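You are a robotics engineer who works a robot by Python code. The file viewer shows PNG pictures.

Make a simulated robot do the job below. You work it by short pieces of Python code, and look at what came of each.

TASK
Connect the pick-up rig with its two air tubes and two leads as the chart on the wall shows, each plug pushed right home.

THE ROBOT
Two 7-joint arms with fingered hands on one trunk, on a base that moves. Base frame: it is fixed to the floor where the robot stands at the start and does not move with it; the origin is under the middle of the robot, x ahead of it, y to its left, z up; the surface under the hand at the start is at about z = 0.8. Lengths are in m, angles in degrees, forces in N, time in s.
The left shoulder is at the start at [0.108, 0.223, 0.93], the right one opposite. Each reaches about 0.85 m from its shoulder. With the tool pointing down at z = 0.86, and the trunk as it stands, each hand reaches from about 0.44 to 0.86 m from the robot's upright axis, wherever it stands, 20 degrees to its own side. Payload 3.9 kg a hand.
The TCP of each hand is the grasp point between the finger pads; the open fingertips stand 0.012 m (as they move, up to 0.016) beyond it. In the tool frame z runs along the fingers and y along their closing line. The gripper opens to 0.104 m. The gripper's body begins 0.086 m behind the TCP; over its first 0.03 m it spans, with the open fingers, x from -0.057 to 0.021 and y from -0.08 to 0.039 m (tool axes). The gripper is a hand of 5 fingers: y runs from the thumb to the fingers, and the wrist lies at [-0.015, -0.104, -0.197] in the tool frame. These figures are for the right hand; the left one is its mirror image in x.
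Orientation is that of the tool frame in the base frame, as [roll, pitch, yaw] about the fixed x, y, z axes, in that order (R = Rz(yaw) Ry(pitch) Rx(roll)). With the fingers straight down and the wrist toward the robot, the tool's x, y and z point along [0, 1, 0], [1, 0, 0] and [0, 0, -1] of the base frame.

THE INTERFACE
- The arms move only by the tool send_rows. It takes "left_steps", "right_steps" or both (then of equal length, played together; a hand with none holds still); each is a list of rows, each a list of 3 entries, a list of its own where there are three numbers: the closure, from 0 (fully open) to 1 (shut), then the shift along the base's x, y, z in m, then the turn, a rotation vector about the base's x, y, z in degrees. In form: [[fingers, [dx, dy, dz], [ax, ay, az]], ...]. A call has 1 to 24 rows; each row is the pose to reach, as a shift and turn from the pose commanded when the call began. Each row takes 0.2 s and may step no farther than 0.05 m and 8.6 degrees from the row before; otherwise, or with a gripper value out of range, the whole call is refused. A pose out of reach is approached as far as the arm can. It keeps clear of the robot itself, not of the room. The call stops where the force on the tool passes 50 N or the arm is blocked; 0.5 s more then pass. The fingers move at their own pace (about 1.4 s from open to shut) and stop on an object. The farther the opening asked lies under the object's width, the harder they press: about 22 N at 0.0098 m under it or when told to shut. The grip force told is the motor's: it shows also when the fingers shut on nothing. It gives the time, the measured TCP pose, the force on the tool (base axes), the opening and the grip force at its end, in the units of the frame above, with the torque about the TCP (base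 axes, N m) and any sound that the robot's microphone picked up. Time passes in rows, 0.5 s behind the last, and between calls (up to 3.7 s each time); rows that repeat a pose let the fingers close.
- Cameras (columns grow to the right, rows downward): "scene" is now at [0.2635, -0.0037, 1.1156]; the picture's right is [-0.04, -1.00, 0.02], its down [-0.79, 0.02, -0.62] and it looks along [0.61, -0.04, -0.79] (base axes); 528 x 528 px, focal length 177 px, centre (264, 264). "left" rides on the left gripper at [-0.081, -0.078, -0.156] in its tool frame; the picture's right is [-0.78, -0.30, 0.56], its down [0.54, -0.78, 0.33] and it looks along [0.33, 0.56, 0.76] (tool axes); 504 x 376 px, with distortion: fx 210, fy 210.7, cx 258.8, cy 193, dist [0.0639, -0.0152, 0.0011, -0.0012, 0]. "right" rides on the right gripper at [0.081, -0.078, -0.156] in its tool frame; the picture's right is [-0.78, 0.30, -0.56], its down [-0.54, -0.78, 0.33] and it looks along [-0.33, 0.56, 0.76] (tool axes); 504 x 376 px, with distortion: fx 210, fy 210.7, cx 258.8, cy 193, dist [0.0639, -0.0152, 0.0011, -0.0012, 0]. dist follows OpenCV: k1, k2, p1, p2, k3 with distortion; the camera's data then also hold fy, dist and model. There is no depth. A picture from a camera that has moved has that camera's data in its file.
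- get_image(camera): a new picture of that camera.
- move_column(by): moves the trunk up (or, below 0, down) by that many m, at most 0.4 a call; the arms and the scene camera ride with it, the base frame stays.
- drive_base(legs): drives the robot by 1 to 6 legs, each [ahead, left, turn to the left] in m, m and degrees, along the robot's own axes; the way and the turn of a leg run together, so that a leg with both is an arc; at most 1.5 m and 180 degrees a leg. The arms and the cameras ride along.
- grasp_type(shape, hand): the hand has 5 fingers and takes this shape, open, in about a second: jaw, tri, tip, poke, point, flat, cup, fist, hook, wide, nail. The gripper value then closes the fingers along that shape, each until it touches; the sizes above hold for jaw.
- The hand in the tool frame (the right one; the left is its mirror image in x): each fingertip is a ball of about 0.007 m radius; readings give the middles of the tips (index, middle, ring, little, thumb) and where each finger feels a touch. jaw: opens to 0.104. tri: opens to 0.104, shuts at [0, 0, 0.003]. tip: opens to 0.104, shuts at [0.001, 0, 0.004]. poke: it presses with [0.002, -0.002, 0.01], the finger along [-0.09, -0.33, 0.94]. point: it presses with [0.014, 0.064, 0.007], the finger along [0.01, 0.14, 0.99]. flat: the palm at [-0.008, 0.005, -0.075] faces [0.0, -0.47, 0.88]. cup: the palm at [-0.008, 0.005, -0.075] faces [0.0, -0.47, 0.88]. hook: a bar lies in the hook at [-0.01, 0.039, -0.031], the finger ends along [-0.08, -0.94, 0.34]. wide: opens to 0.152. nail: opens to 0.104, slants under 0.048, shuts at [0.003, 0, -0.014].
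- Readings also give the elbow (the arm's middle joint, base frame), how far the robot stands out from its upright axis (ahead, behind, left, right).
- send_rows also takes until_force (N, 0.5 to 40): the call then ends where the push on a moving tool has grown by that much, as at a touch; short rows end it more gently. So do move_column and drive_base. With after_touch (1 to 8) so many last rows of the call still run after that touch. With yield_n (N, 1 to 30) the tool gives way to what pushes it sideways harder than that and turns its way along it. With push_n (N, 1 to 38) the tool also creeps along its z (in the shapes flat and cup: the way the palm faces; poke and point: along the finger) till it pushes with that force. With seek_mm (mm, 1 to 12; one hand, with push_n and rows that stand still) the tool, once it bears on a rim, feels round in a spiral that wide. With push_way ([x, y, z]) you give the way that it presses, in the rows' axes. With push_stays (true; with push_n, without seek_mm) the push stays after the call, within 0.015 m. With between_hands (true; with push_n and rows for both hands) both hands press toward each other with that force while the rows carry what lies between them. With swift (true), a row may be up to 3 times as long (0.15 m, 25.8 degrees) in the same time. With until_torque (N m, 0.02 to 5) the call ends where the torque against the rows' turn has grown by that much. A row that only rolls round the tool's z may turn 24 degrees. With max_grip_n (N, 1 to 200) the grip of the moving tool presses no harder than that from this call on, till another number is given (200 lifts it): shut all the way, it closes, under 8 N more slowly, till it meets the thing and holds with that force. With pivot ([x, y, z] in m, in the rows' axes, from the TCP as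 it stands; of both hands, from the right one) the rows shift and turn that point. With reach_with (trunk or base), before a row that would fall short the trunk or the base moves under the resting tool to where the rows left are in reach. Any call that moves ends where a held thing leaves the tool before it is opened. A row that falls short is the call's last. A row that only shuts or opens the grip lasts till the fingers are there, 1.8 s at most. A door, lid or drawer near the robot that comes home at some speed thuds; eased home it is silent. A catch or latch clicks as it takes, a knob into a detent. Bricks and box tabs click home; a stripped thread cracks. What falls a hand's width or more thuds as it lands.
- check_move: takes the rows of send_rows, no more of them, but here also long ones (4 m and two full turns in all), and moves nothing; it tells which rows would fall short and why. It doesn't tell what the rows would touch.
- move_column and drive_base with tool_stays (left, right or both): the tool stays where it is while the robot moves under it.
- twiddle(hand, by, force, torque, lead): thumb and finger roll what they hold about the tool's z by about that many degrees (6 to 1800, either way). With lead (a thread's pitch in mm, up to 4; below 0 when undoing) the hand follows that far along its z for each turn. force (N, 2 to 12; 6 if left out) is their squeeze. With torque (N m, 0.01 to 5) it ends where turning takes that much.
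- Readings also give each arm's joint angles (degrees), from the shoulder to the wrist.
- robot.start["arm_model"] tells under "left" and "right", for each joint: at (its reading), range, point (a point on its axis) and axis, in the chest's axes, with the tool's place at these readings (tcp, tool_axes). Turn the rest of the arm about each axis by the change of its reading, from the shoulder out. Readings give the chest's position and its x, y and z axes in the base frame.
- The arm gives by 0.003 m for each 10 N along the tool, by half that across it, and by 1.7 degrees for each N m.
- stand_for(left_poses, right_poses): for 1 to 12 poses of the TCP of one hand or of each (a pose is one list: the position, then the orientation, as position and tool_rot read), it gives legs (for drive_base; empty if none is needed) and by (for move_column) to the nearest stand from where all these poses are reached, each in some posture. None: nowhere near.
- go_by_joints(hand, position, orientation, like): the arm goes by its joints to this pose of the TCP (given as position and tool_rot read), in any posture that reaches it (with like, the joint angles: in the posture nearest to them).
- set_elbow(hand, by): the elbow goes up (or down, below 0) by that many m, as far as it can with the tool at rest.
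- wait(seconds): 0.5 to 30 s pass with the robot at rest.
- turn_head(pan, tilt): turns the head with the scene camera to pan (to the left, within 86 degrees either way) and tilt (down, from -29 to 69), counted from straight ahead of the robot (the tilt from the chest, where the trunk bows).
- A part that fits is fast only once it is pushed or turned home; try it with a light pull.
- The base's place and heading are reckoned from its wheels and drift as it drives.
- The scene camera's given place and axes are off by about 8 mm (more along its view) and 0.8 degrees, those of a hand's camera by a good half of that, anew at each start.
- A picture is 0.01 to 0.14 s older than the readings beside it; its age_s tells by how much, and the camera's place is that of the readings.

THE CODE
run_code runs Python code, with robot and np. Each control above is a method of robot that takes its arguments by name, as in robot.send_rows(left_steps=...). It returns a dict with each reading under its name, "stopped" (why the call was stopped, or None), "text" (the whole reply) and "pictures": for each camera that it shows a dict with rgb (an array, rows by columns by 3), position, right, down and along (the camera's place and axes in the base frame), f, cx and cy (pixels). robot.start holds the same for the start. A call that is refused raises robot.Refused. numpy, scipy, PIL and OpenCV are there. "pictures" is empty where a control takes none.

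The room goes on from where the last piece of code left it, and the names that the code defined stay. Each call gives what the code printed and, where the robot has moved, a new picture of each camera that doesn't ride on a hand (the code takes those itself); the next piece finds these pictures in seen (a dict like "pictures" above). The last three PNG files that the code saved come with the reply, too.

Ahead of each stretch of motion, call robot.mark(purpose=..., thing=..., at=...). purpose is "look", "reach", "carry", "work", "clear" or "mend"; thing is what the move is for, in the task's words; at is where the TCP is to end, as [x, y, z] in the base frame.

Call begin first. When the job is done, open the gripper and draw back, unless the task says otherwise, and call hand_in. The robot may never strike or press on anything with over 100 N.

Request:
begin()

```text
The code runs in /workdir/runs/start0.
time: 0.0
left_position: [0.4105, 0.234, 1.1325]
left_tool_rot: [-179.9, -0.1, 90.1]
left_force: [0.2, 0.2, -0.5]
left_ft_torque: [-0.01, 0.03, 0.02]
left_grip_width: 0.1035
left_finger_force: 0.1
left_shape: jaw
left_fingertips: [[-0.0068, 0.0581, 0.0032], [0.01, 0.0585, 0.0039], [0.0281, 0.0597, 0.0001], [0.0423, 0.0566, -0.0194], [0.001, -0.0585, 0.0022]]
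left_joint angles: [163.3, 48.5, -74.7, 97.1, 105.3, -115.3, 53.5]
left_elbow: [0.2417, 0.4564, 1.1181]
right_position: [0.565, -0.1589, 1.0931]
right_tool_rot: [-179.9, 0.0, 90.1]
right_force: [0.8, 0.0, -0.9]
right_ft_torque: [0.02, 0.05, -0.01]
right_grip_width: 0.1037
right_finger_force: 0.0
right_shape: jaw
right_fingertips: [[0.0059, 0.0572, 0.003], [-0.0107, 0.0589, 0.0045], [-0.0279, 0.0593, -0.0009], [-0.0428, 0.0578, -0.0202], [0.0006, -0.0589, 0.0018]]
right_joint angles: [136.8, 28.1, -57.8, 80.8, -104.7, 114.8, -133.2]
right_elbow: [0.3691, -0.3617, 1.0704]
trunk travel left (down, up): [-0.075, 0.316]
robot x, y, heading: [0.0002, -0.0018, 0.1]
stands out: [0.641, 0.452, 0.53, 0.442]
chest position: [0.0721, 0.0013, 0.9424]
chest axes: [[0.9375, -0.0002, -0.348], [0.0, 1.0, -0.0005], [0.348, 0.0005, 0.9375]]
head pan, tilt: [-2.5, 31.7]
at 0 s; pictures: scene
```

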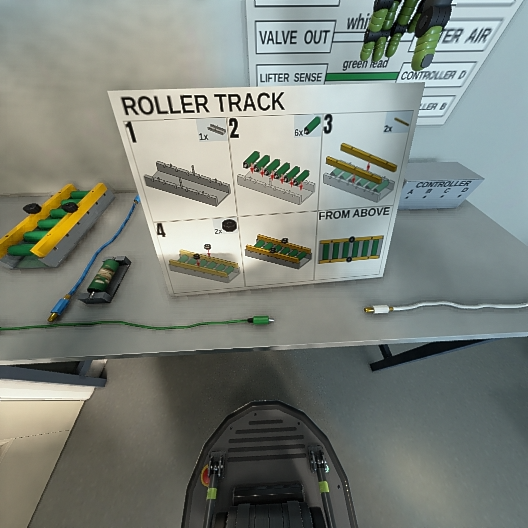

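```python
from PIL import Image
import json
print({k:(v if k not in('pictures',) else list(v.keys())) for k,v in robot.start.items() if k!='text'})
def save(p,name,scale=2):
    im=Image.fromarray(np.asarray(p['rgb']).astype(np.uint8))
    im=im.resize((im.width*scale,im.height*scale),Image.LANCZOS)
    im.save(name)
for c in ['scene','left','right']:
    r=robot.get_image(camera=c)
    p=r['pictures'][c]
    print(c,{k:v for k,v in p.items() if k!='rgb'})
    save(p,c+'.png')
```

```text
{'stopped': None, 'time': 0.0, 'left_position': [0.4105, 0.234, 1.1325], 'left_tool_rot': [-179.9, -0.1, 90.1], 'left_force': [0.2, 0.2, -0.5], 'left_ft_torque': [-0.01, 0.03, 0.02], 'left_grip_width': 0.1035, 'left_finger_force': 0.1, 'left_shape': 'jaw', 'left_fingertips': [[-0.0068, 0.0581, 0.0032], [0.01, 0.0585, 0.0039], [0.0281, 0.0597, 0.0001], [0.0423, 0.0566, -0.0194], [0.001, -0.0585, 0.0022]], 'left_joint angles': [163.3, 48.5, -74.7, 97.1, 105.3, -115.3, 53.5], 'left_elbow': [0.2417, 0.4564, 1.1181], 'right_position': [0.565, -0.1589, 1.0931], 'right_tool_rot': [-179.9, 0.0, 90.1], 'right_force': [0.8, 0.0, -0.9], 'right_ft_torque': [0.02, 0.05, -0.01], 'right_grip_width': 0.1037, 'right_finger_force': 0.0, 'right_shape': 'jaw', 'right_fingertips': [[0.0059, 0.0572, 0.003], [-0.0107, 0.0589, 0.0045], [-0.0279, 0.0593, -0.0009], [-0.0428, 0.0578, -0.0202], [0.0006, -0.0589, 0.0018]], 'right_joint angles': [136.8, 28.1, -57.8, 80.8, -104.7, 114.8, -133.2], 'right_elbow': [0.3691, -0.3617, 1.0704], 'trunk travel left (down, up)': [-0.075, 0.316], 'robot x, y, heading': [0.0002, -0.0018, 0.1], 'stands out': [0.641, 0.452, 0.53, 0.442], 'chest position': [0.0721, 0.0013, 0.9424], 'chest axes': [[0.9375, -0.0002, -0.348], [0.0, 1.0, -0.0005], [0.348, 0.0005, 0.9375]], 'head pan,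 tilt': [-2.5, 31.7], 'pictures': ['scene', 'right', 'left'], 'arm_model': {'left': {'at': [163.35, 48.51, -74.66, 97.12, 105.28, -115.32, 53.49], 'range': [[-66.0, 170.0], [-23.0, 147.0], [-147.0, 147.0], [2.0, 144.0], [-164.0, 164.0], [-115.0, 115.0], [-172.0, 172.0]], 'point': [[0.0372, 0.1531, 0.0], [0.0372, 0.2226, 0.0001], [0.0557, 0.2962, 0.0625], [0.0978, 0.4551, 0.2236], [0.0945, 0.398, 0.3042], [0.0798, 0.2485, 0.4446], [0.1262, 0.2485, 0.415]], 'axis': [[0.0002, -1.0, -0.0005], [-0.9589, -0.0003, 0.2839], [-0.1879, -0.7488, -0.6356], [0.981, -0.175, -0.0838], [0.0714, 0.7271, -0.6828], [-0.4327, -0.5942, -0.678], [-0.8429, -0.0002, 0.538]], 'slides': [False, False, False, False, False, False, False], 'tcp': [0.2466, 0.2336, 0.2963], 'tool_axes': [[0.0003, 1.0, 0.0008], [0.937, -0.0006, 0.3494], [0.3494, 0.0007, -0.937]]}, 'right': {'at': [136.84, 28.12, -57.83, 80.8, -104.69, 114.81, -133.2], 'range': [[-66.0, 170.0], [-23.0, 147.0], [-147.0, 147.0], [2.0, 144.0], [-164.0, 164.0], [-115.0, 115.0], [-172.0, 172.0]], 'point': [[0.0373, -0.154, -0.0001], [0.0373, -0.2235, -0.0001], [0.0964, -0.2699, 0.0632], [0.232, -0.3631, 0.2242], [0.2423, -0.3108, 0.3074], [0.2382, -0.1748, 0.4616], [0.2846, -0.1748, 0.432]], 'axis': [[0.0002, -1.0, -0.0005], [0.7314, 0.0004, -0.6819], [0.6015, -0.4716, 0.6448], [-0.7902, -0.4699, 0.3935], [-0.0198, 0.6612, 0.7499], [-0.3921, 0.6848, -0.6142], [0.8431, 0.0005, -0.5378]], 'slides': [False, False, False, False, False, False, False], 'tcp': [0.4051, -0.1597, 0.3134], 'tool_axes': [[-0.0002, 1.0, 0.0005], [0.9369, 0.0, 0.3497], [0.3497, 0.0006, -0.9369]]}}}
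scene {'position': array([ 0.2635, -0.0037,  1.1156]), 'right': array([-0.0406, -0.9991,  0.0156]), 'down': array([-0.7878,  0.0224, -0.6155]), 'along': array([ 0.6146, -0.0373, -0.788 ]), 'f': 176.9, 'cx': 264.0, 'cy': 264.0, 'age_s': 0.046}
left {'position': array([0.3332, 0.1549, 1.2883]), 'right': array([-0.2977, -0.7749, -0.5575]), 'down': array([-0.7775,  0.5358, -0.3294]), 'along': array([ 0.5539,  0.3354, -0.7621]), 'f': 210.0, 'cx': 258.8, 'cy': 193.0, 'fy': 210.7, 'dist': array([ 0.0639, -0.0152,  0.0011, -0.0012,  0.    ]), 'model': 'radial', 'age_s': 0.047}
right {'position': array([ 0.4891, -0.0779,  1.2489]), 'right': array([ 0.2969, -0.7765,  0.5559]), 'down': array([-0.7781, -0.5342, -0.3306]), 'along': array([ 0.5536, -0.3343, -0.7626]), 'f': 210.0, 'cx': 258.8, 'cy': 193.0, 'fy': 210.7, 'dist': array([ 0.0639, -0.0152,  0.0011, -0.0012,  0.    ]), 'model': 'radial', 'age_s': 0.037}
at 0 s; pictures: scene.png, left.png, right.png
```

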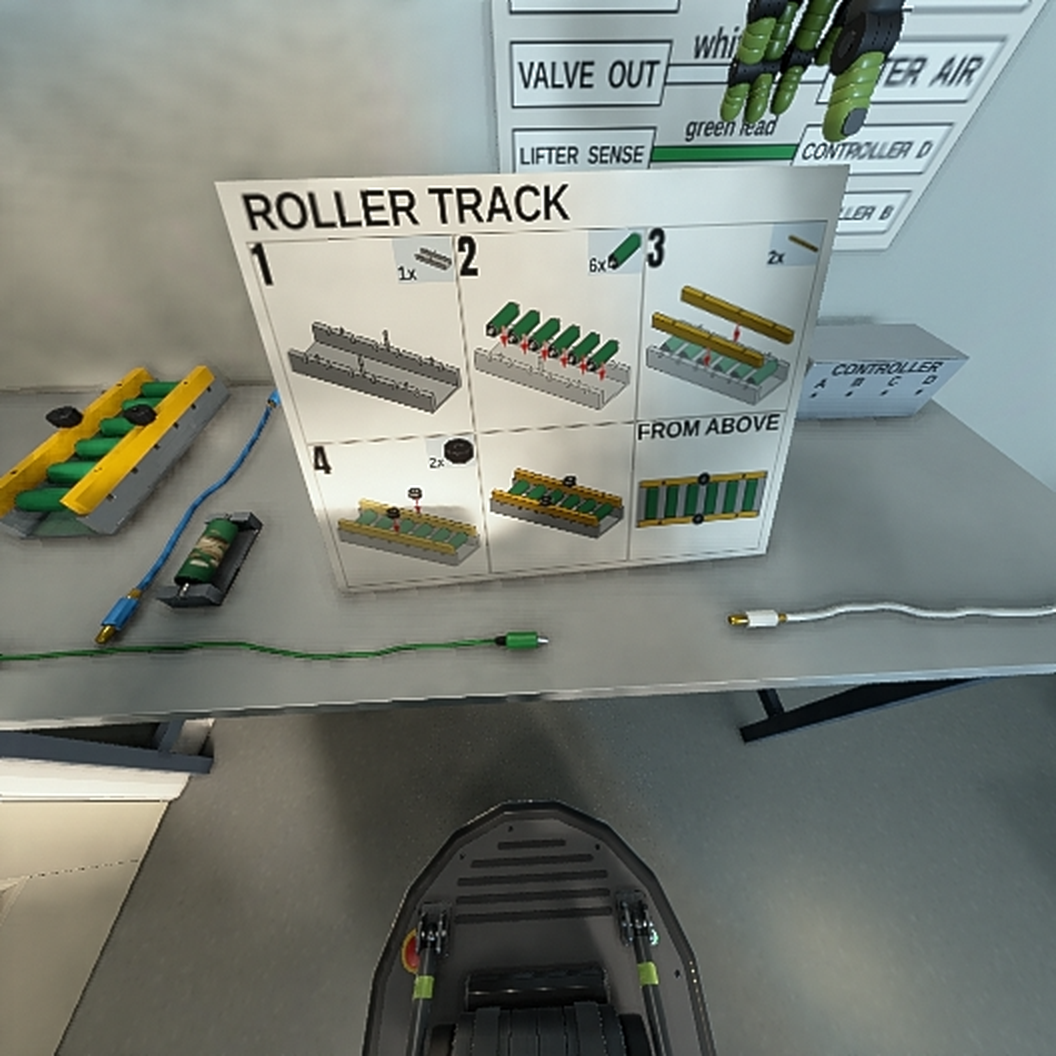

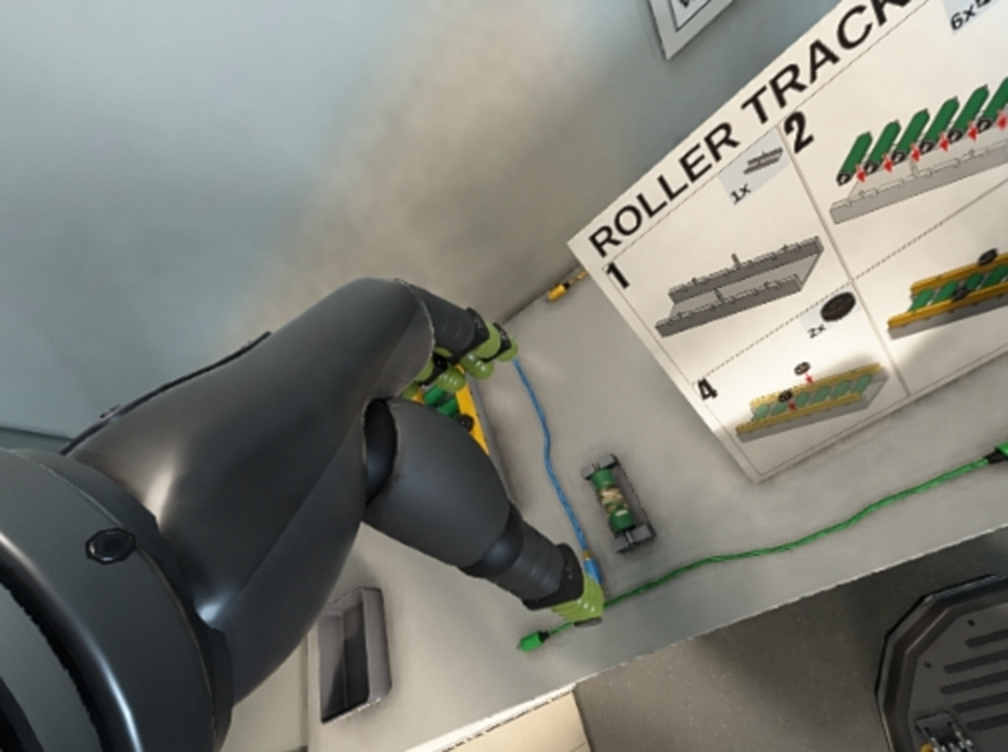

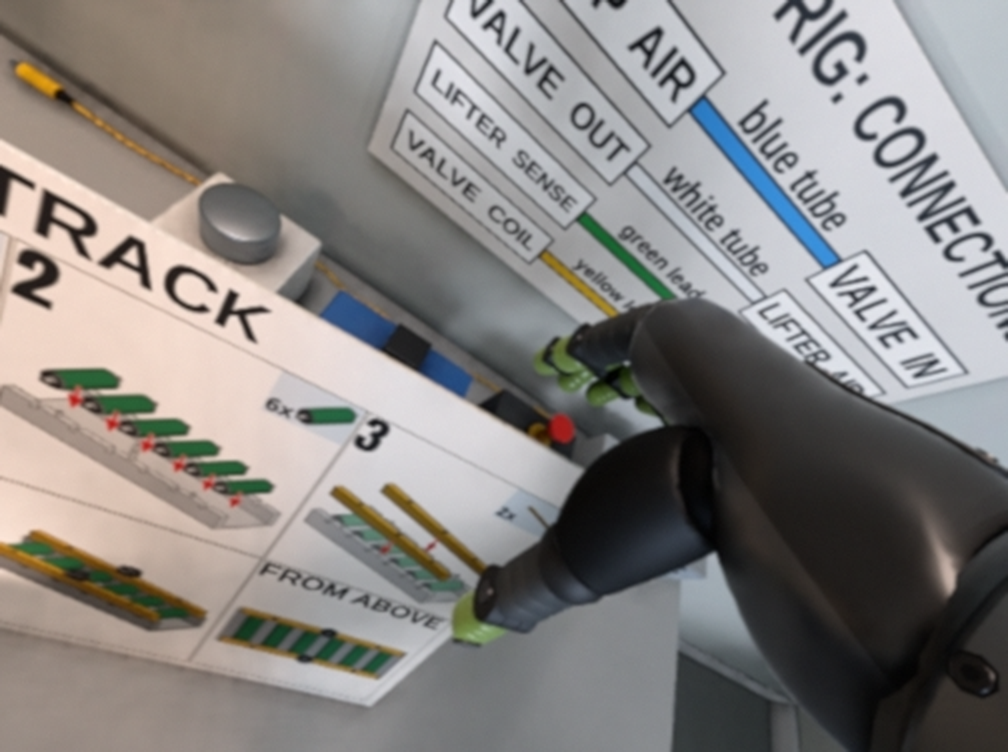

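```python
import cv2
def ray(p,u,v):
    if 'dist' in p:
        K=np.array([[p['f'],0,p['cx']],[0,p['fy'],p['cy']],[0,0,1]])
        x,y=cv2.undistortPoints(np.array([[[u,v]]],float),K,np.array(p['dist'],float))[0,0]
    else:
        x=(u-p['cx'])/p['f']; y=(v-p['cy'])/p['f']
    d=np.array(p['along'])+x*np.array(p['right'])+y*np.array(p['down'])
    return np.array(p['position'],float),d/np.linalg.norm(d)
def onz(p,u,v,z=0.8):
    o,d=ray(p,u,v); return o+d*(z-o[2])/d[2]
def onx(p,u,v,x):
    o,d=ray(p,u,v); return o+d*(x-o[0])/d[0]
def proj(p,X):
    X=np.atleast_2d(np.array(X,float))-np.array(p['position'])
    c=np.stack([X@np.array(p['right']),X@np.array(p['down']),X@np.array(p['along'])],1)
    if 'dist' in p:
        K=np.array([[p['f'],0,p['cx']],[0,p['fy'],p['cy']],[0,0,1]])
        return cv2.projectPoints(c,np.zeros(3),np.zeros(3),K,np.array(p['dist'],float))[0][:,0]
    return np.stack([p['cx']+p['f']*c[:,0]/c[:,2],p['cy']+p['f']*c[:,1]/c[:,2]],1)
def tri(obs):
    A=np.zeros((3,3));b=np.zeros(3);R=[]
    for p,u,v in obs:
        o,d=ray(p,u,v);M=np.eye(3)-np.outer(d,d);A+=M;b+=M@o;R.append((o,M))
    X=np.linalg.solve(A,b)
    return X,[round(float(np.linalg.norm(M@(X-o))),4) for o,M in R]
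np.set_printoptions(precision=4,suppress=True,linewidth=150)
P0={c:robot.get_image(camera=c)['pictures'][c] for c in ['scene','left','right']}
s=P0['scene']
for n,(u,v) in dict(signBL=(171,295),signBR=(383,277),green=(261,320),white=(380,310),blue=(60,307),blue2=(137,200),ctrlBL=(402,209),ctrlBR=(458,207),edgeL=(0,365),edgeR=(527,335),back=(60,193),back2=(468,197)).items():
    print(n,onz(s,u,v))
print('signTL',tri([(s,108,91),(P0['left'],284,121)]))
print('signBL',tri([(s,171,295),(P0['left'],377,241)]))
print('signBR',tri([(s,383,277),(P0['right'],185,353)]))
print('chartBL',tri([(P0['left'],333,30),(P0['right'],184,75)]))
print('yellowplug',tri([(P0['left'],279,146),(P0['right'],19,39)]))
```

```text
signBL [0.4373 0.168  0.8   ]
signBR [ 0.4666 -0.2752  0.8   ]
green [ 0.381 -0.008  0.8  ]
white [ 0.3924 -0.2348  0.8   ]
blue [0.4187 0.3663 0.8   ]
blue2 [0.7719 0.3641 0.8   ]
ctrlBL [ 0.7105 -0.4485  0.8   ]
ctrlBR [ 0.7176 -0.6322  0.8   ]
edgeL [0.3247 0.3944 0.8   ]
edgeR [ 0.3377 -0.4758  0.8   ]
back [0.8155 0.6207 0.8   ]
back2 [ 0.7726 -0.7079  0.8   ]
signTL (array([0.5689, 0.1731, 1.0725]), [0.0002, 0.0002])
signBL (array([0.4269, 0.1637, 0.8119]), [0.0043, 0.0043])
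signBR (array([ 0.4466, -0.2429,  0.8326]), [0.0038, 0.0038])
chartBL (array([0.8055, 0.0042, 0.9674]), [0.0014, 0.0014])
yellowplug (array([0.776 , 0.2454, 0.8225]), [0.0035, 0.0035])
at 0 s; pictures: none, as the robot has not moved
```

```python
robot.mark(purpose="look",thing="pick-up rig and wall chart",at=[0.565,-0.159,1.34])
r=robot.move_column(by=0.25)
print(r['text'])
def snap(cams=('scene','left','right'),scale=2):
    out={}
    for c in cams:
        out[c]=robot.get_image(camera=c)['pictures'][c]
        save(out[c],c+'.png',scale)
    return out
P1=snap()
for c in P1: print(c,{k:v for k,v in P1[c].items() if k!='rgb'})
```

```text
time: 3.7
left_position: [0.4103, 0.2348, 1.3807]
left_tool_rot: [-180.0, 0.2, 90.0]
left_force: [-0.4, 0.0, 0.1]
left_ft_torque: [0.0, -0.03, -0.01]
left_grip_width: 0.1035
left_finger_force: 0.0
left_shape: jaw
left_fingertips: [[-0.0068, 0.0581, 0.0032], [0.01, 0.0585, 0.0039], [0.0281, 0.0597, 0.0001], [0.0423, 0.0566, -0.0194], [0.001, -0.0585, 0.0022]]
left_joint angles: [124.7, 43.1, -62.4, 90.7, 87.7, -115.2, 46.5]
left_elbow: [0.2197, 0.4323, 1.3562]
right_position: [0.5662, -0.1589, 1.3421]
right_tool_rot: [180.0, 0.2, 90.0]
right_force: [-0.3, -0.5, 0.3]
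right_ft_torque: [-0.01, -0.04, -0.02]
right_grip_width: 0.1038
right_finger_force: 0.1
right_shape: jaw
right_fingertips: [[0.0059, 0.0572, 0.003], [-0.0107, 0.0589, 0.0045], [-0.0279, 0.0593, -0.0009], [-0.0428, 0.0578, -0.0202], [0.0006, -0.0589, 0.0018]]
right_joint angles: [119.7, 24.4, -73.9, 63.9, -102.6, 97.9, -142.5]
right_elbow: [0.2791, -0.3401, 1.3611]
trunk travel left (down, up): [-0.325, 0.066]
robot x, y, heading: [0.0002, -0.0018, 0.1]
stands out: [0.641, 0.353, 0.513, 0.416]
chest position: [-0.0234, 0.0008, 1.2084]
chest axes: [[0.9998, 0.0, -0.0199], [0.0, 1.0, -0.0006], [0.0199, 0.0006, 0.9998]]
head pan, tilt: [-2.5, 31.7]
scene {'position': array([ 0.1003, -0.0034,  1.4349]), 'right': array([-0.0433, -0.9991,  0.0014]), 'down': array([-0.5413,  0.0223, -0.8405]), 'along': array([ 0.8397, -0.0372, -0.5417]), 'f': 176.9, 'cx': 264.0, 'cy': 264.0, 'age_s': 0.048}
left {'position': array([0.3345, 0.1546, 1.5387]), 'right': array([-0.297 , -0.778 , -0.5537]), 'down': array([-0.7776,  0.5335, -0.3326]), 'along': array([ 0.5542,  0.3317, -0.7634]), 'f': 210.0, 'cx': 258.8, 'cy': 193.0, 'fy': 210.7, 'dist': array([ 0.0639, -0.0152,  0.0011, -0.0012,  0.    ]), 'model': 'radial', 'age_s': 0.049}
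right {'position': array([ 0.488 , -0.0761,  1.4976]), 'right': array([ 0.2938, -0.7742,  0.5607]), 'down': array([-0.7774, -0.5347, -0.3311]), 'along': array([ 0.5561, -0.3386, -0.7589]), 'f': 210.0, 'cx': 258.8, 'cy': 193.0, 'fy': 210.7, 'dist': array([ 0.0639, -0.0152,  0.0011, -0.0012,  0.    ]), 'model': 'radial', 'age_s': 0.039}
at 4 s; pictures: scene, scene.png, left.png, right.png
```

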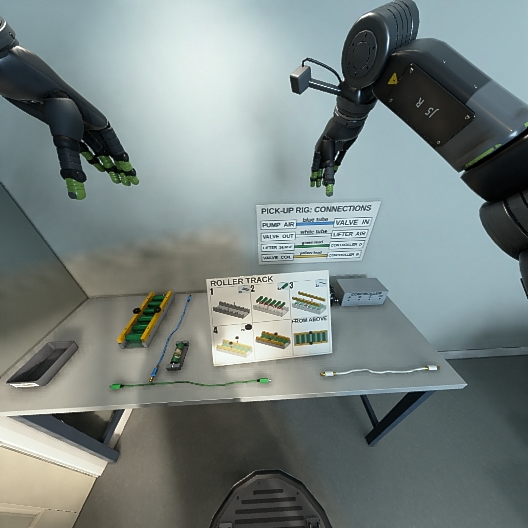

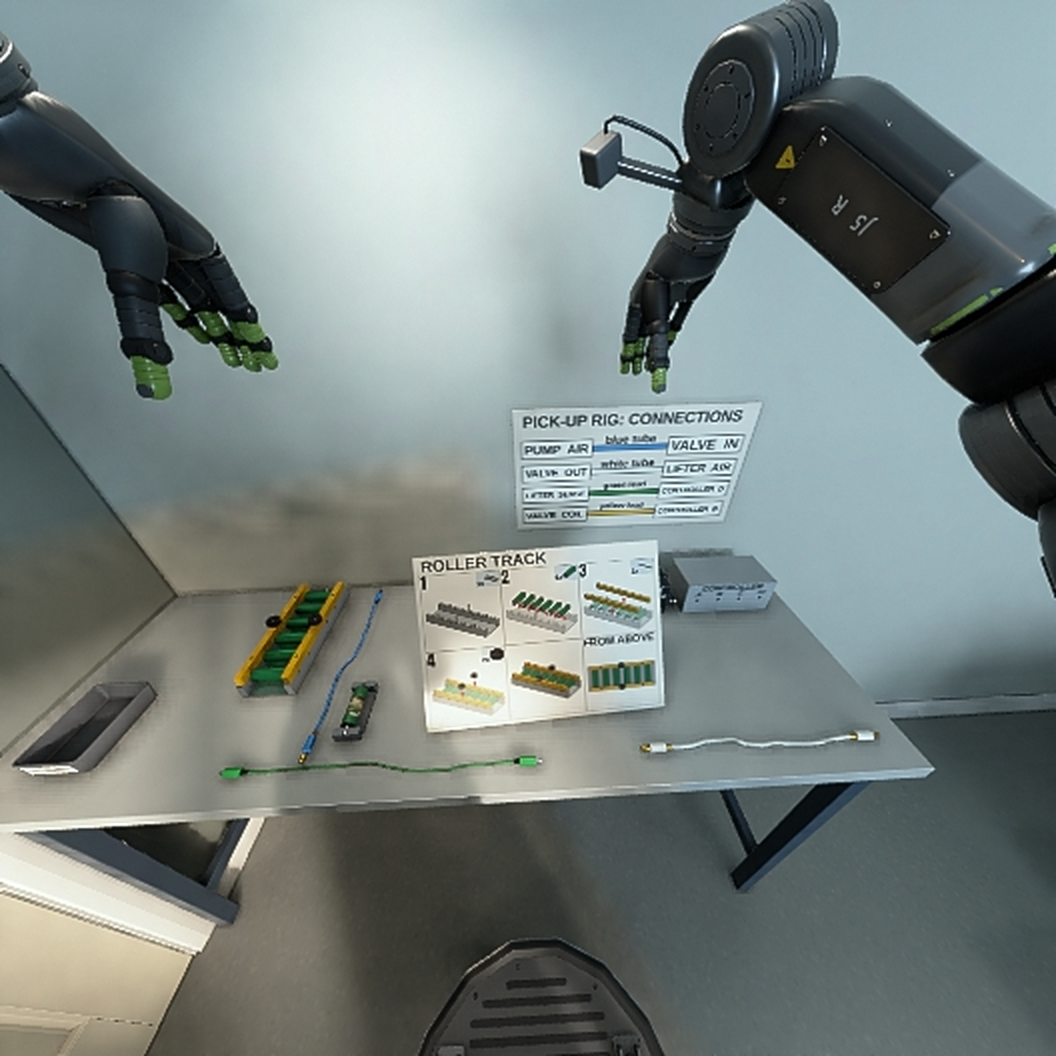

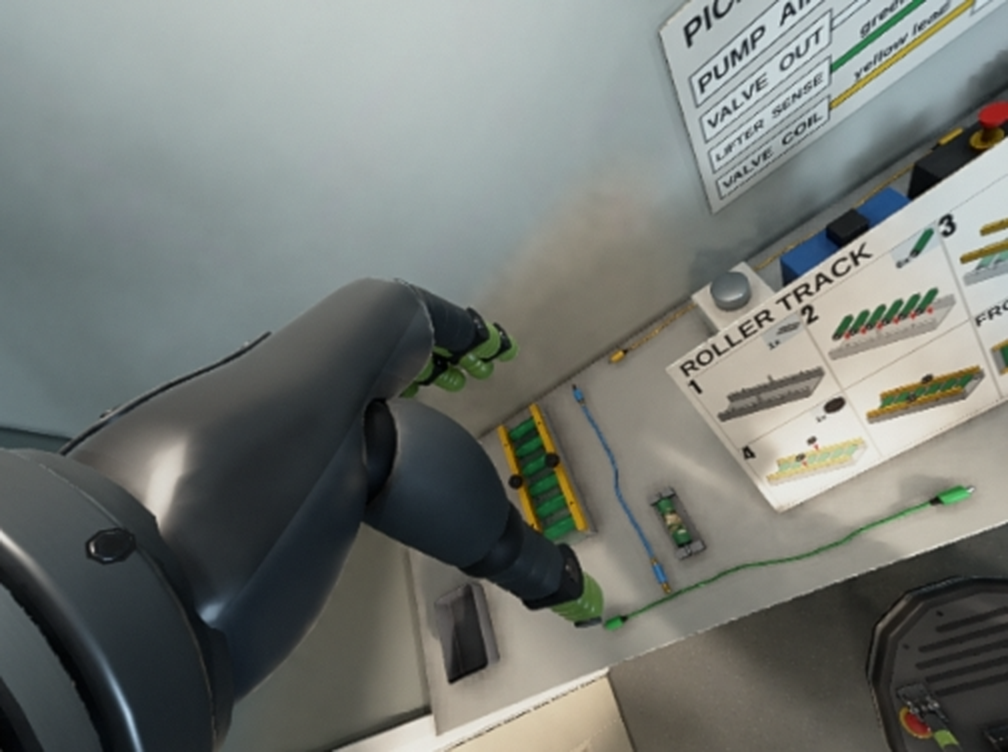

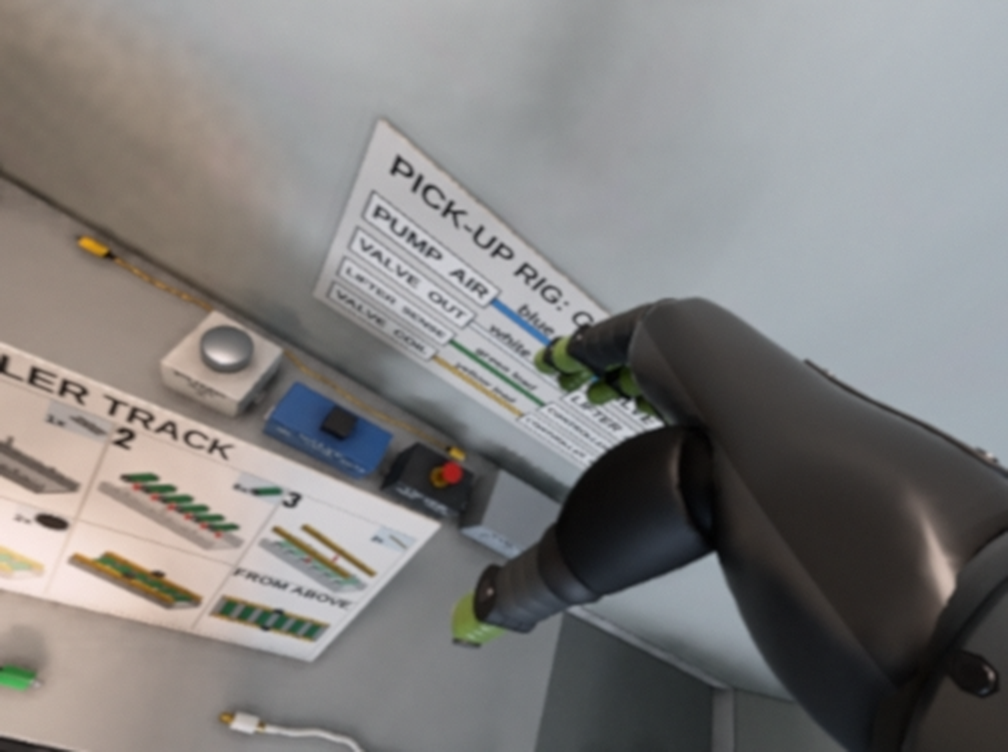

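```python
def crop(p,box,name,scale=6,grid=True):
    from PIL import ImageDraw
    im=Image.fromarray(np.asarray(p['rgb']).astype(np.uint8)).crop(box)
    im=im.resize((im.width*scale,im.height*scale),Image.BICUBIC)
    if grid:
        d=ImageDraw.Draw(im)
        st=10 if (box[2]-box[0])<=130 else 20
        for u in range((box[0]//st+1)*st,box[2],st):
            x=(u-box[0]+0.5)*scale; d.line([(x,0),(x,8)],fill=(255,0,0)); d.text((x+2,8),str(u),fill=(255,0,0))
        for v in range((box[1]//st+1)*st,box[3],st):
            y=(v-box[1]+0.5)*scale; d.line([(0,y),(8,y)],fill=(255,0,0)); d.text((10,y-5),str(v),fill=(255,0,0))
    im.save(name)
crop(P1['right'],(20,100,300,340),'a.png',4)
crop(P1['scene'],(190,190,450,390),'b.png',5)
crop(P1['left'],(270,30,504,330),'c.png',4)
```

```text
at 4 s; pictures: a.png, b.png, c.png
```

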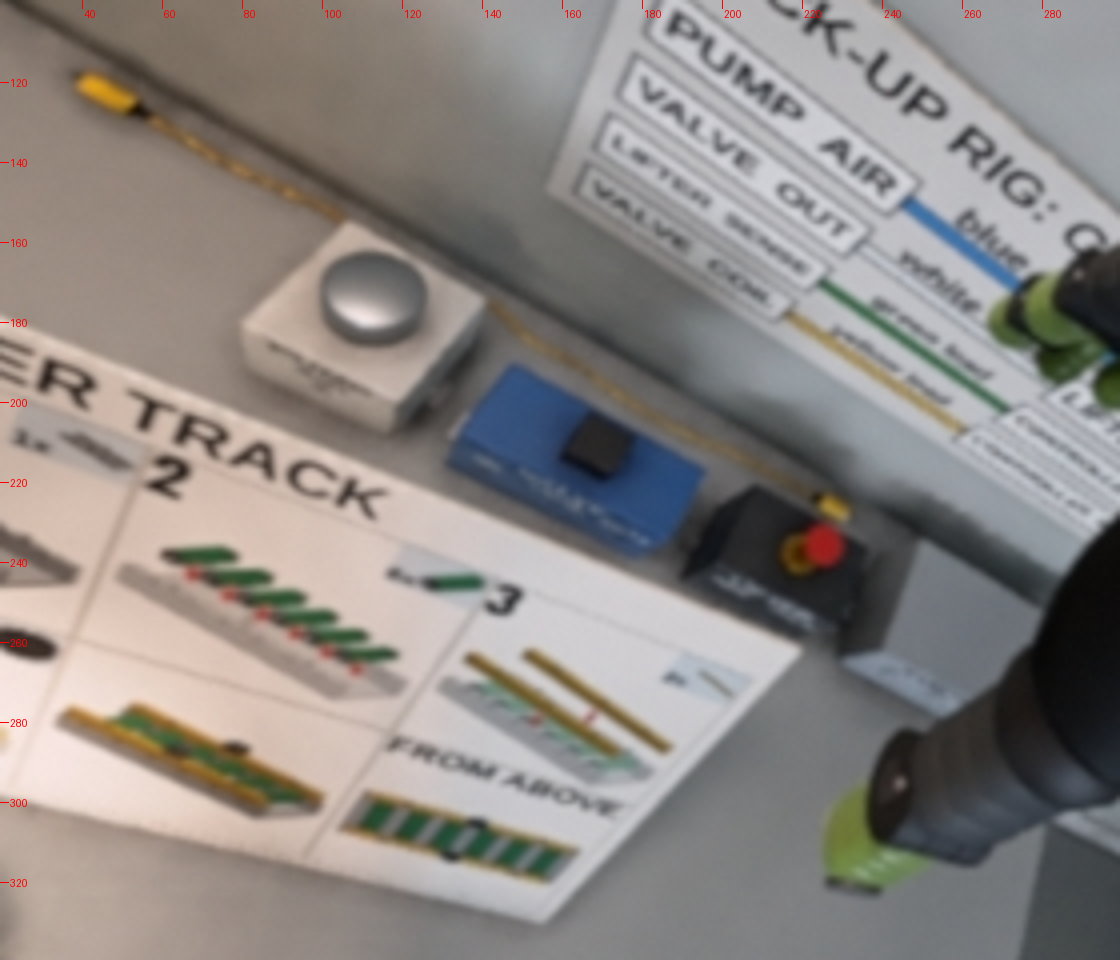

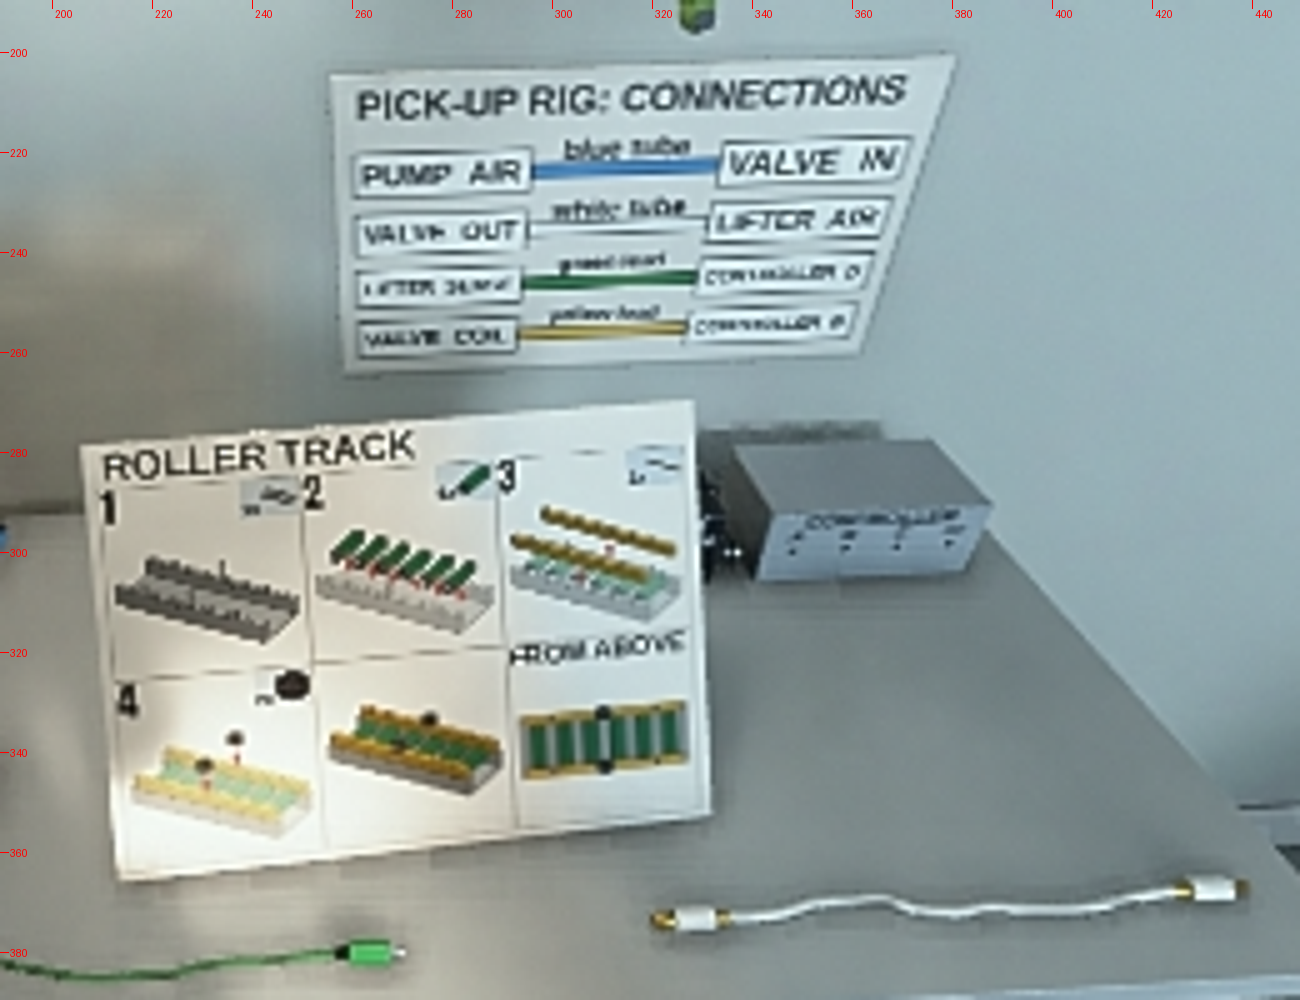

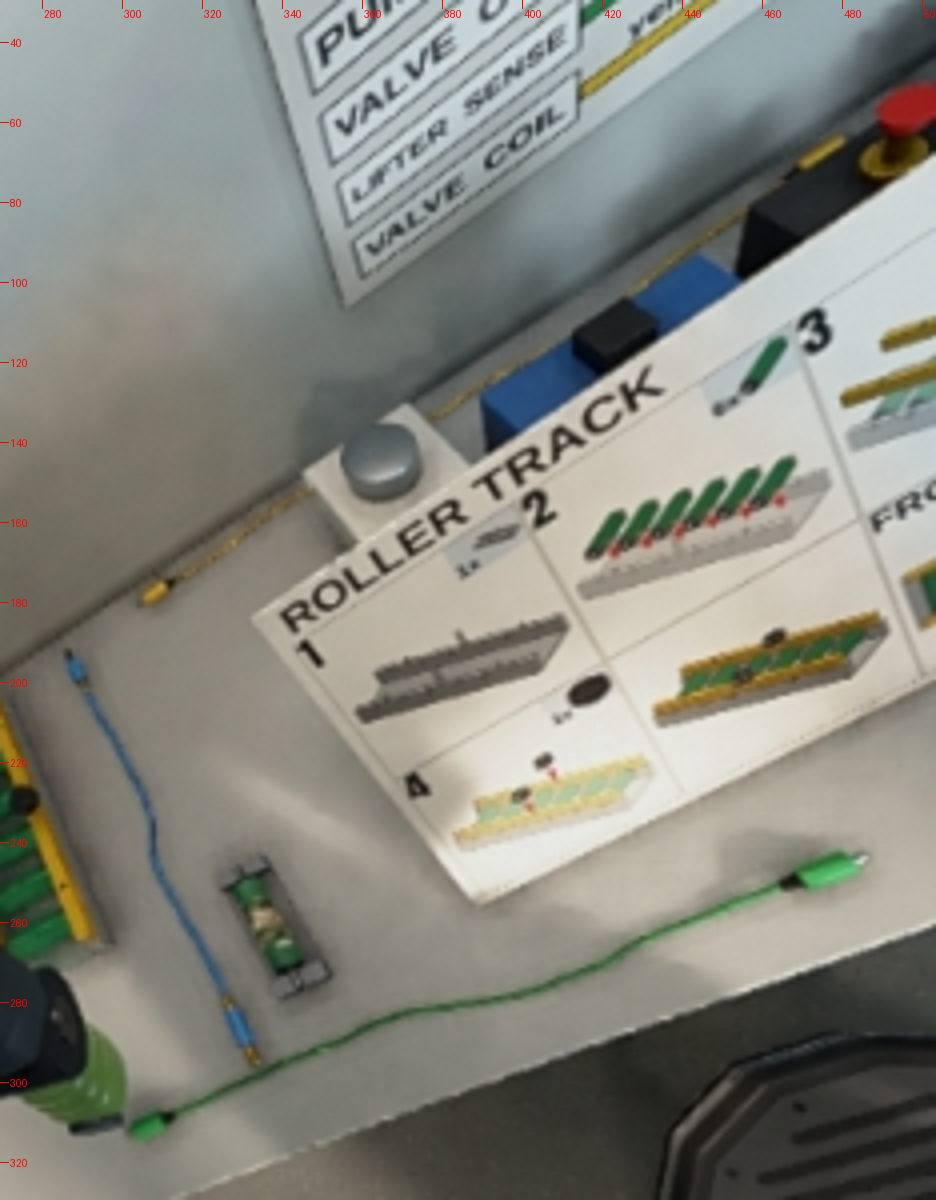

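```python
s0,l0,r0=P0['scene'],P0['left'],P0['right']
s1,l1,r1=P1['scene'],P1['left'],P1['right']
T=dict(
signTL=[(s0,108,91),(l0,284,121),(s1,205.3,278.5),(l1,332.5,183.5)],
signTR=[(s0,424.5,82.5),(s1,328,269.5),(r1,219.5,262)],
signBL=[(s0,171,295),(l0,377,241),(s1,213,365.5),(l1,389.5,255.5)],
signBR=[(s0,383,277),(r0,185,353),(s1,331.5,352),(r1,155,330)],
chartBL=[(l0,333,30),(r0,184,75),(s1,258,264),(l1,355.5,106),(r1,156,146)],
yellowL=[(l0,279,146),(r0,19,39),(r1,46,122.5),(l1,307.5,177)],
yellowR=[(r1,227.5,225.5),(l1,474.5,67.5)],
greenR=[(s0,260.5,320),(s1,263,380),(l1,476,247),(r1,7,339)],
greenL=[(s1,116,386.5),(l1,306.5,311),(l0,266,321)],
whiteL=[(s0,381,309),(s1,328.5,373),(r1,123,361)],
blueN=[(s0,60,306),(s1,154,373),(l1,329,286)],
blueF=[(s0,137,200),(s1,189,298),(l1,288.5,196.5)],
pumpcyl=[(r1,113,172.5),(l1,365,143),(r0,120,108)],
red=[(r1,225.7,235.7),(l1,498,56),(r0,280,214)],
valveBL=[(r1,148,190.5),(l1,389.5,128.5),(r0,170,146)],
ctrlTBL=[(r1,249,234.5),(s1,336,278.5)],
ctrlTFR=[(s0,484,179),(s1,388,290)],
ctrlBFR=[(s0,458,207),(s1,382.5,304)],
)
for n,o in T.items(): print(n,*tri(o))
for n,(u,v) in dict(pumpFL=(80,179),pumpFR=(118,199),pumpBR=(141,175),pumpBL=(106,155)).items(): print(n,onz(r1,u,v,0.89))
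for n,(u,v) in dict(FL=(131,210),FR=(180,232),BR=(195.5,217),BL=(148,190.5)).items(): print('valve',n,onz(r1,u,v,0.87))
for n,(u,v) in dict(FR=(467,385),BR=(385,295),BL=(88,298),F=(0,412)).items(): print('table',n,onz(s1,u,v,0.81))
```

```text
signTL [0.5738 0.173  1.0727] [0.0025, 0.0036, 0.0045, 0.001]
signTR [ 0.5959 -0.2394  1.0832] [0.0037, 0.0089, 0.0056]
signBL [0.4263 0.1612 0.8142] [0.0031, 0.006, 0.0053, 0.002]
signBR [ 0.4477 -0.247   0.8314] [0.0017, 0.0067, 0.0117, 0.0063]
chartBL [0.8076 0.0022 0.9718] [0.0064, 0.0039, 0.0106, 0.0009, 0.0051]
yellowL [0.7814 0.2479 0.8207] [0.0067, 0.0016, 0.0037, 0.0039]
yellowR [ 0.7753 -0.3009  0.8426] [0.001, 0.001]
greenR [ 0.3715 -0.0055  0.8249] [0.0013, 0.0074, 0.0025, 0.0062]
greenL [0.3767 0.4579 0.8097] [0.0081, 0.0037, 0.0051]
whiteL [ 0.381  -0.2157  0.831 ] [0.0011, 0.0086, 0.0076]
blueN [0.416  0.3565 0.8073] [0.0017, 0.0054, 0.0043]
blueF [0.7647 0.3507 0.809 ] [0.0069, 0.0089, 0.0025]
pumpcyl [0.7064 0.0422 0.9313] [0.0031, 0.0016, 0.0022]
red [ 0.7022 -0.2745  0.9411] [0.0011, 0.0025, 0.0026]
valveBL [ 0.7233 -0.0373  0.8957] [0.0025, 0.0017, 0.0032]
ctrlTBL [ 0.7494 -0.3615  0.9248] [0.0101, 0.0101]
ctrlTFR [ 0.6942 -0.5975  0.8974] [0.0027, 0.0027]
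ctrlBFR [ 0.6869 -0.5961  0.8173] [0.0041, 0.0041]
pumpFL [0.6736 0.0916 0.89  ]
pumpFR [0.6718 0.0055 0.89  ]
pumpBR [0.7569 0.0011 0.89  ]
pumpBL [0.757  0.0909 0.89  ]
valve FL [ 0.6678 -0.0313  0.87  ]
valve FR [ 0.6744 -0.1673  0.87  ]
valve BR [ 0.7357 -0.1851  0.87  ]
valve BL [ 0.736  -0.0346  0.87  ]
table FR [ 0.3356 -0.6583  0.81  ]
table BR [ 0.7499 -0.6543  0.81  ]
table BL [0.7909 0.8489 0.81  ]
table F [0.3265 0.7345 0.81  ]
at 4 s; pictures: none, as the robot has not moved
```

```python
from scipy.spatial.transform import Rotation as Rot, Slerp
from scipy.optimize import least_squares
AM=robot.start['arm_model']
last=r
def R_of(rpy): return Rot.from_euler('xyz',rpy,degrees=True).as_matrix()
def rpy_of(R): return Rot.from_matrix(R).as_euler('xyz',degrees=True)
def Rz(a): return Rot.from_euler('z',a,degrees=True).as_matrix()
def Ry(a): return Rot.from_euler('y',a,degrees=True).as_matrix()
def Rx(a): return Rot.from_euler('x',a,degrees=True).as_matrix()
R0=np.array([[0,1,0],[1,0,0],[0,0,-1.]]).T
def pose(h,rd=None):
    rd=rd or last
    return np.array(rd[h+'_position'],float),R_of(rd[h+'_tool_rot'])
def chest(rd=None):
    rd=rd or last
    return np.array(rd['chest position'],float),np.array(rd['chest axes'],float).T
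def fk(h,q,ch=None):
    m=AM[h]; R=np.eye(3); t=np.zeros(3); pts=[]; axs=[]
    for i in range(7):
        p=np.array(m['point'][i]); a=np.array(m['axis'][i]); a=a/np.linalg.norm(a)
        pts.append(R@p+t); axs.append(R@a)
        Ri=Rot.from_rotvec(a*np.radians(q[i]-m['at'][i])).as_matrix()
        t=R@(p-Ri@p)+t; R=R@Ri
    tcp=R@np.array(m['tcp'])+t; Rt=R@np.array(m['tool_axes']).T
    c,Rc=ch or chest()
    return Rc@tcp+c,Rc@Rt,np.array(pts)@Rc.T+c,np.array(axs)@Rc.T
for h in('left','right'):
    p,R,pts,ax=fk(h,last[h+'_joint angles']); print(p,rpy_of(R),pose(h)[0]); print(pts); print((pts-p)@R)
def path(h,wps,g0,vmax=0.04,amax=7.5,start=None):
    # wps: list of (pos,R,grip); returns absolute poses
    p,R=start or pose(h); out=[]; g=g0
    for (p1,R1,g1) in wps:
        p1=np.array(p1,float)
        rv=Rot.from_matrix(R1@R.T).as_rotvec()
        n=max(1,int(np.ceil(max(np.linalg.norm(p1-p)/vmax,np.degrees(np.linalg.norm(rv))/amax)-1e-6)))
        for k in range(1,n+1):
            f=k/n; out.append((p+(p1-p)*f,Rot.from_rotvec(rv*f).as_matrix()@R,g+(g1-g)*f))
        p,R,g=p1,R1,g1
    return out
def rows_of(poses,p0,Rs):
    return [[float(np.clip(g,0,1)),[float(x) for x in p-p0],[float(x) for x in Rot.from_matrix(R@Rs.T).as_rotvec(degrees=True)]] for p,R,g in poses]
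pt=path('right',[((0.58,-0.36,1.22),Rz(55)@R0,0),((0.63,-0.42,1.02),Rz(105)@R0,0)],0)
print(len(pt))
print(robot.check_move(right_steps=rows_of(pt,*pose('right')))['text'])
```

```text
[0.407  0.2342 1.3827] [179.903    0.1151  89.9352] [0.4103 0.2348 1.3807]
[[0.0138 0.1539 1.2076]
 [0.0138 0.2234 1.2076]
 [0.0735 0.2906 1.2474]
 [0.2176 0.4343 1.3547]
 [0.253  0.3844 1.4324]
 [0.3022 0.2497 1.5797]
 [0.3354 0.2496 1.5358]]
[[-0.0804 -0.3934  0.1746]
 [-0.0109 -0.3934  0.1745]
 [ 0.0562 -0.3338  0.1347]
 [ 0.1999 -0.1896  0.0273]
 [ 0.1499 -0.1541 -0.0502]
 [ 0.015  -0.1045 -0.1972]
 [ 0.015  -0.0713 -0.1533]]
[ 0.5617 -0.1584  1.3427] [179.9027   0.1445  89.975 ] [ 0.5662 -0.1589  1.3421]
[[ 0.0139 -0.1532  1.2077]
 [ 0.0139 -0.2227  1.2077]
 [ 0.0924 -0.2633  1.2506]
 [ 0.2798 -0.3405  1.3597]
 [ 0.3449 -0.2972  1.4201]
 [ 0.4568 -0.1729  1.5398]
 [ 0.49   -0.173   1.4959]]
[[ 0.0053 -0.548   0.1342]
 [-0.0642 -0.548   0.1343]
 [-0.1049 -0.4694  0.0916]
 [-0.1823 -0.2817 -0.017 ]
 [-0.139  -0.2166 -0.0774]
 [-0.015  -0.1045 -0.1972]
 [-0.015  -0.0714 -0.1533]]
15
right hand would fall short: row 4, 5, 6, 7, 8, 9, 10, 11, 12, 13, 14, 15 (row 4: joint 7 at its end (1 is at the shoulder); short by 0.016 m and 4.0 degrees; no clear posture reaches the last pose from here; it does with the base 0.2 m ahead and 0.0 to the left; with reach_with the robot looks for a place from which the rows are in reach)
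right fingertips at the last pose, as now bent (base frame): [[0.606, -0.366, 1.019], [0.623, -0.36, 1.018], [0.639, -0.356, 1.022], [0.654, -0.354, 1.041], [0.643, -0.477, 1.02]]
at 4 s; pictures: scene
```

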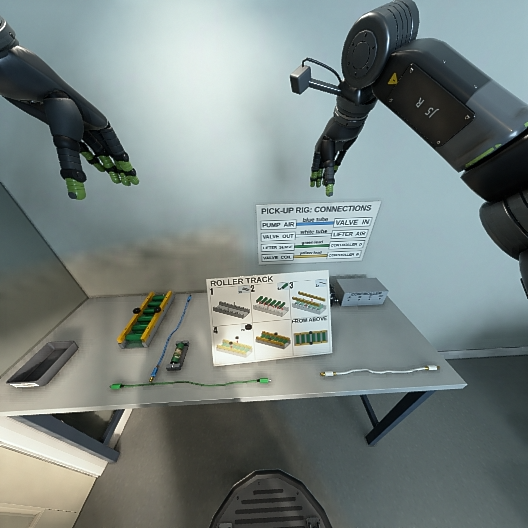

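```python
CAM={'right':(np.array([0.081,-0.078,-0.156]),np.array([[-0.78,0.30,-0.56],[-0.54,-0.78,0.33],[-0.33,0.56,0.76]])),
     'left':(np.array([-0.081,-0.078,-0.156]),np.array([[-0.78,-0.30,0.56],[0.54,-0.78,0.33],[0.33,0.56,0.76]]))}
def camat(h,p,R):
    c,A=CAM[h]; d=dict(r1); d.pop('rgb'); d.update(position=p+R@c,right=R@A[0],down=R@A[1],along=R@A[2]); return d
def ik(h,p,R,q0,ch=None,w=0.002):
    lo,hi=np.array(AM[h]['range']).T; q0=np.clip(np.array(q0,float),lo+0.51,hi-0.51)
    def f(q):
        a,B,_,_=fk(h,q,ch)
        return np.r_[(a-p)*100,Rot.from_matrix(B@R.T).as_rotvec()*20,(q-q0)*w]
    s=least_squares(f,q0,bounds=(lo+0.5,hi-0.5),max_nfev=60)
    e=f(s.x); return s.x,np.linalg.norm(e[:3])/100,np.degrees(np.linalg.norm(e[3:6])/20)
SN=np.array([0.263,0,-0.148]);SN/=np.linalg.norm(SN)   # normal toward the back
def signd(X): return (np.array(X)-np.array([0.447,0,0.82]))@SN
c0,Rc0=chest()
q=last['right_joint angles']
for dx in(0,0.08):
  ch=(c0+[dx,0,0],Rc0)
  for nm,R in dict(a=Rx(60)@R0,b=Rz(20)@Rx(60)@R0,c=Rz(30)@Rx(45)@R0,d=Rz(45)@Rx(30)@R0,e=Rz(60)@R0,f=Rx(80)@R0).items():
    for cam in([0.58,-0.47,1.1],):
        p=np.array(cam)-R@CAM['right'][0]
        s,e,ea=ik('right',p,R,q,ch)
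        cc=camat('right',p,R)
        print(dx,nm,p,s.round(0),round(e,3),round(ea,1),proj(cc,[[0.55,-0.04,0.9],[0.5,-0.04,0.82],[0.67,-0.1,0.85],[0.67,-0.27,0.85]]).round(0).tolist())
# base outline and legs
for n,(u,v) in dict(tip=(267,400),l=(183,520),r=(355,520)).items(): print(n,onz(s0,u,v,0.25),onz(s0,u,v,0.35))
print(tri([(s0,267,400),(s1,270,470)]))
print('foot',onz(s1,369,445,0),onz(s1,119,460,0),onz(s0,371,371,0),onz(s0,106,386,0))
```

```text
0 a [ 0.658  -0.3754  0.9519] [  50.   39.  -17.   48.  -90.   62. -171.] 0.026 12.8 [[52.0, 299.0], [77.0, 348.0], [153.0, 244.0], [226.0, 254.0]]
0 b [ 0.6209 -0.3544  0.9519] [  49.   39.  -16.   53.  -90.   75. -171.] 0.044 21.1 [[127.0, 215.0], [139.0, 256.0], [204.0, 192.0], [263.0, 219.0]]
0 c [ 0.621  -0.3851  0.9324] [  55.   48.  -38.   61.  -90.   67. -171.] 0.056 30.1 [[98.0, 146.0], [103.0, 192.0], [187.0, 147.0], [240.0, 190.0]]
0 d [ 0.6296 -0.4093  0.9244] [  79.   57.  -86.   73.  -90.   46. -171.] 0.065 41.1 [[107.0, 64.0], [98.0, 114.0], [198.0, 101.0], [235.0, 164.0]]
0 e [ 0.6891 -0.443   0.944 ] [  83.   29. -146.    3. -163.  -70.  -98.] 0.037 14.6 [[100.0, -89.0], [54.0, -43.0], [190.0, 35.0], [195.0, 123.0]]
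0 f [ 0.658  -0.3304  0.9931] [  49.   28.    4.   44.  -90.   71. -171.] 0.021 9.5 [[159.0, 335.0], [183.0, 383.0], [229.0, 275.0], [299.0, 280.0]]
0.08 a [ 0.658  -0.3754  0.9519] [  35.   41.   -3.   63.  -90.   70. -171.] 0.014 7.5 [[52.0, 299.0], [77.0, 348.0], [153.0, 244.0], [226.0, 254.0]]
0.08 b [ 0.6209 -0.3544  0.9519] [  36.   40.   -1.   66.  -90.   85. -171.] 0.032 15.6 [[127.0, 215.0], [139.0, 256.0], [204.0, 192.0], [263.0, 219.0]]
0.08 c [ 0.621  -0.3851  0.9324] [  41.   52.  -22.   73.  -90.   76. -171.] 0.047 25.3 [[98.0, 146.0], [103.0, 192.0], [187.0, 147.0], [240.0, 190.0]]
0.08 d [ 0.6296 -0.4093  0.9244] [  71.   65.  -76.   85.  -90.   52. -171.] 0.057 36.8 [[107.0, 64.0], [98.0, 114.0], [198.0, 101.0], [235.0, 164.0]]
0.08 e [ 0.6891 -0.443   0.944 ] [ 113.   55. -146.   85. -113.    5. -171.] 0.045 34.7 [[100.0, -89.0], [54.0, -43.0], [190.0, 35.0], [195.0, 123.0]]
0.08 f [ 0.658  -0.3304  0.9931] [  37.   28.   16.   58.  -90.   80. -171.] 0.007 3.2 [[159.0, 335.0], [183.0, 383.0], [229.0, 275.0], [299.0, 280.0]]
tip [ 0.2692 -0.0291  0.25  ] [ 0.2685 -0.0262  0.35  ]
l [0.0032 0.2287 0.25  ] [0.0333 0.2018 0.35  ]
r [-0.0196 -0.2725  0.25  ] [ 0.0131 -0.2415  0.35  ]
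(array([ 0.2695, -0.0354,  0.1974]), [0.0047, 0.0047])
foot [ 0.3668 -0.6256  0.    ] [0.3684 0.7816 0.    ] [ 0.3736 -0.6125  0.    ] [0.3613 0.7881 0.    ]
at 4 s; pictures: none, as the robot has not moved
```

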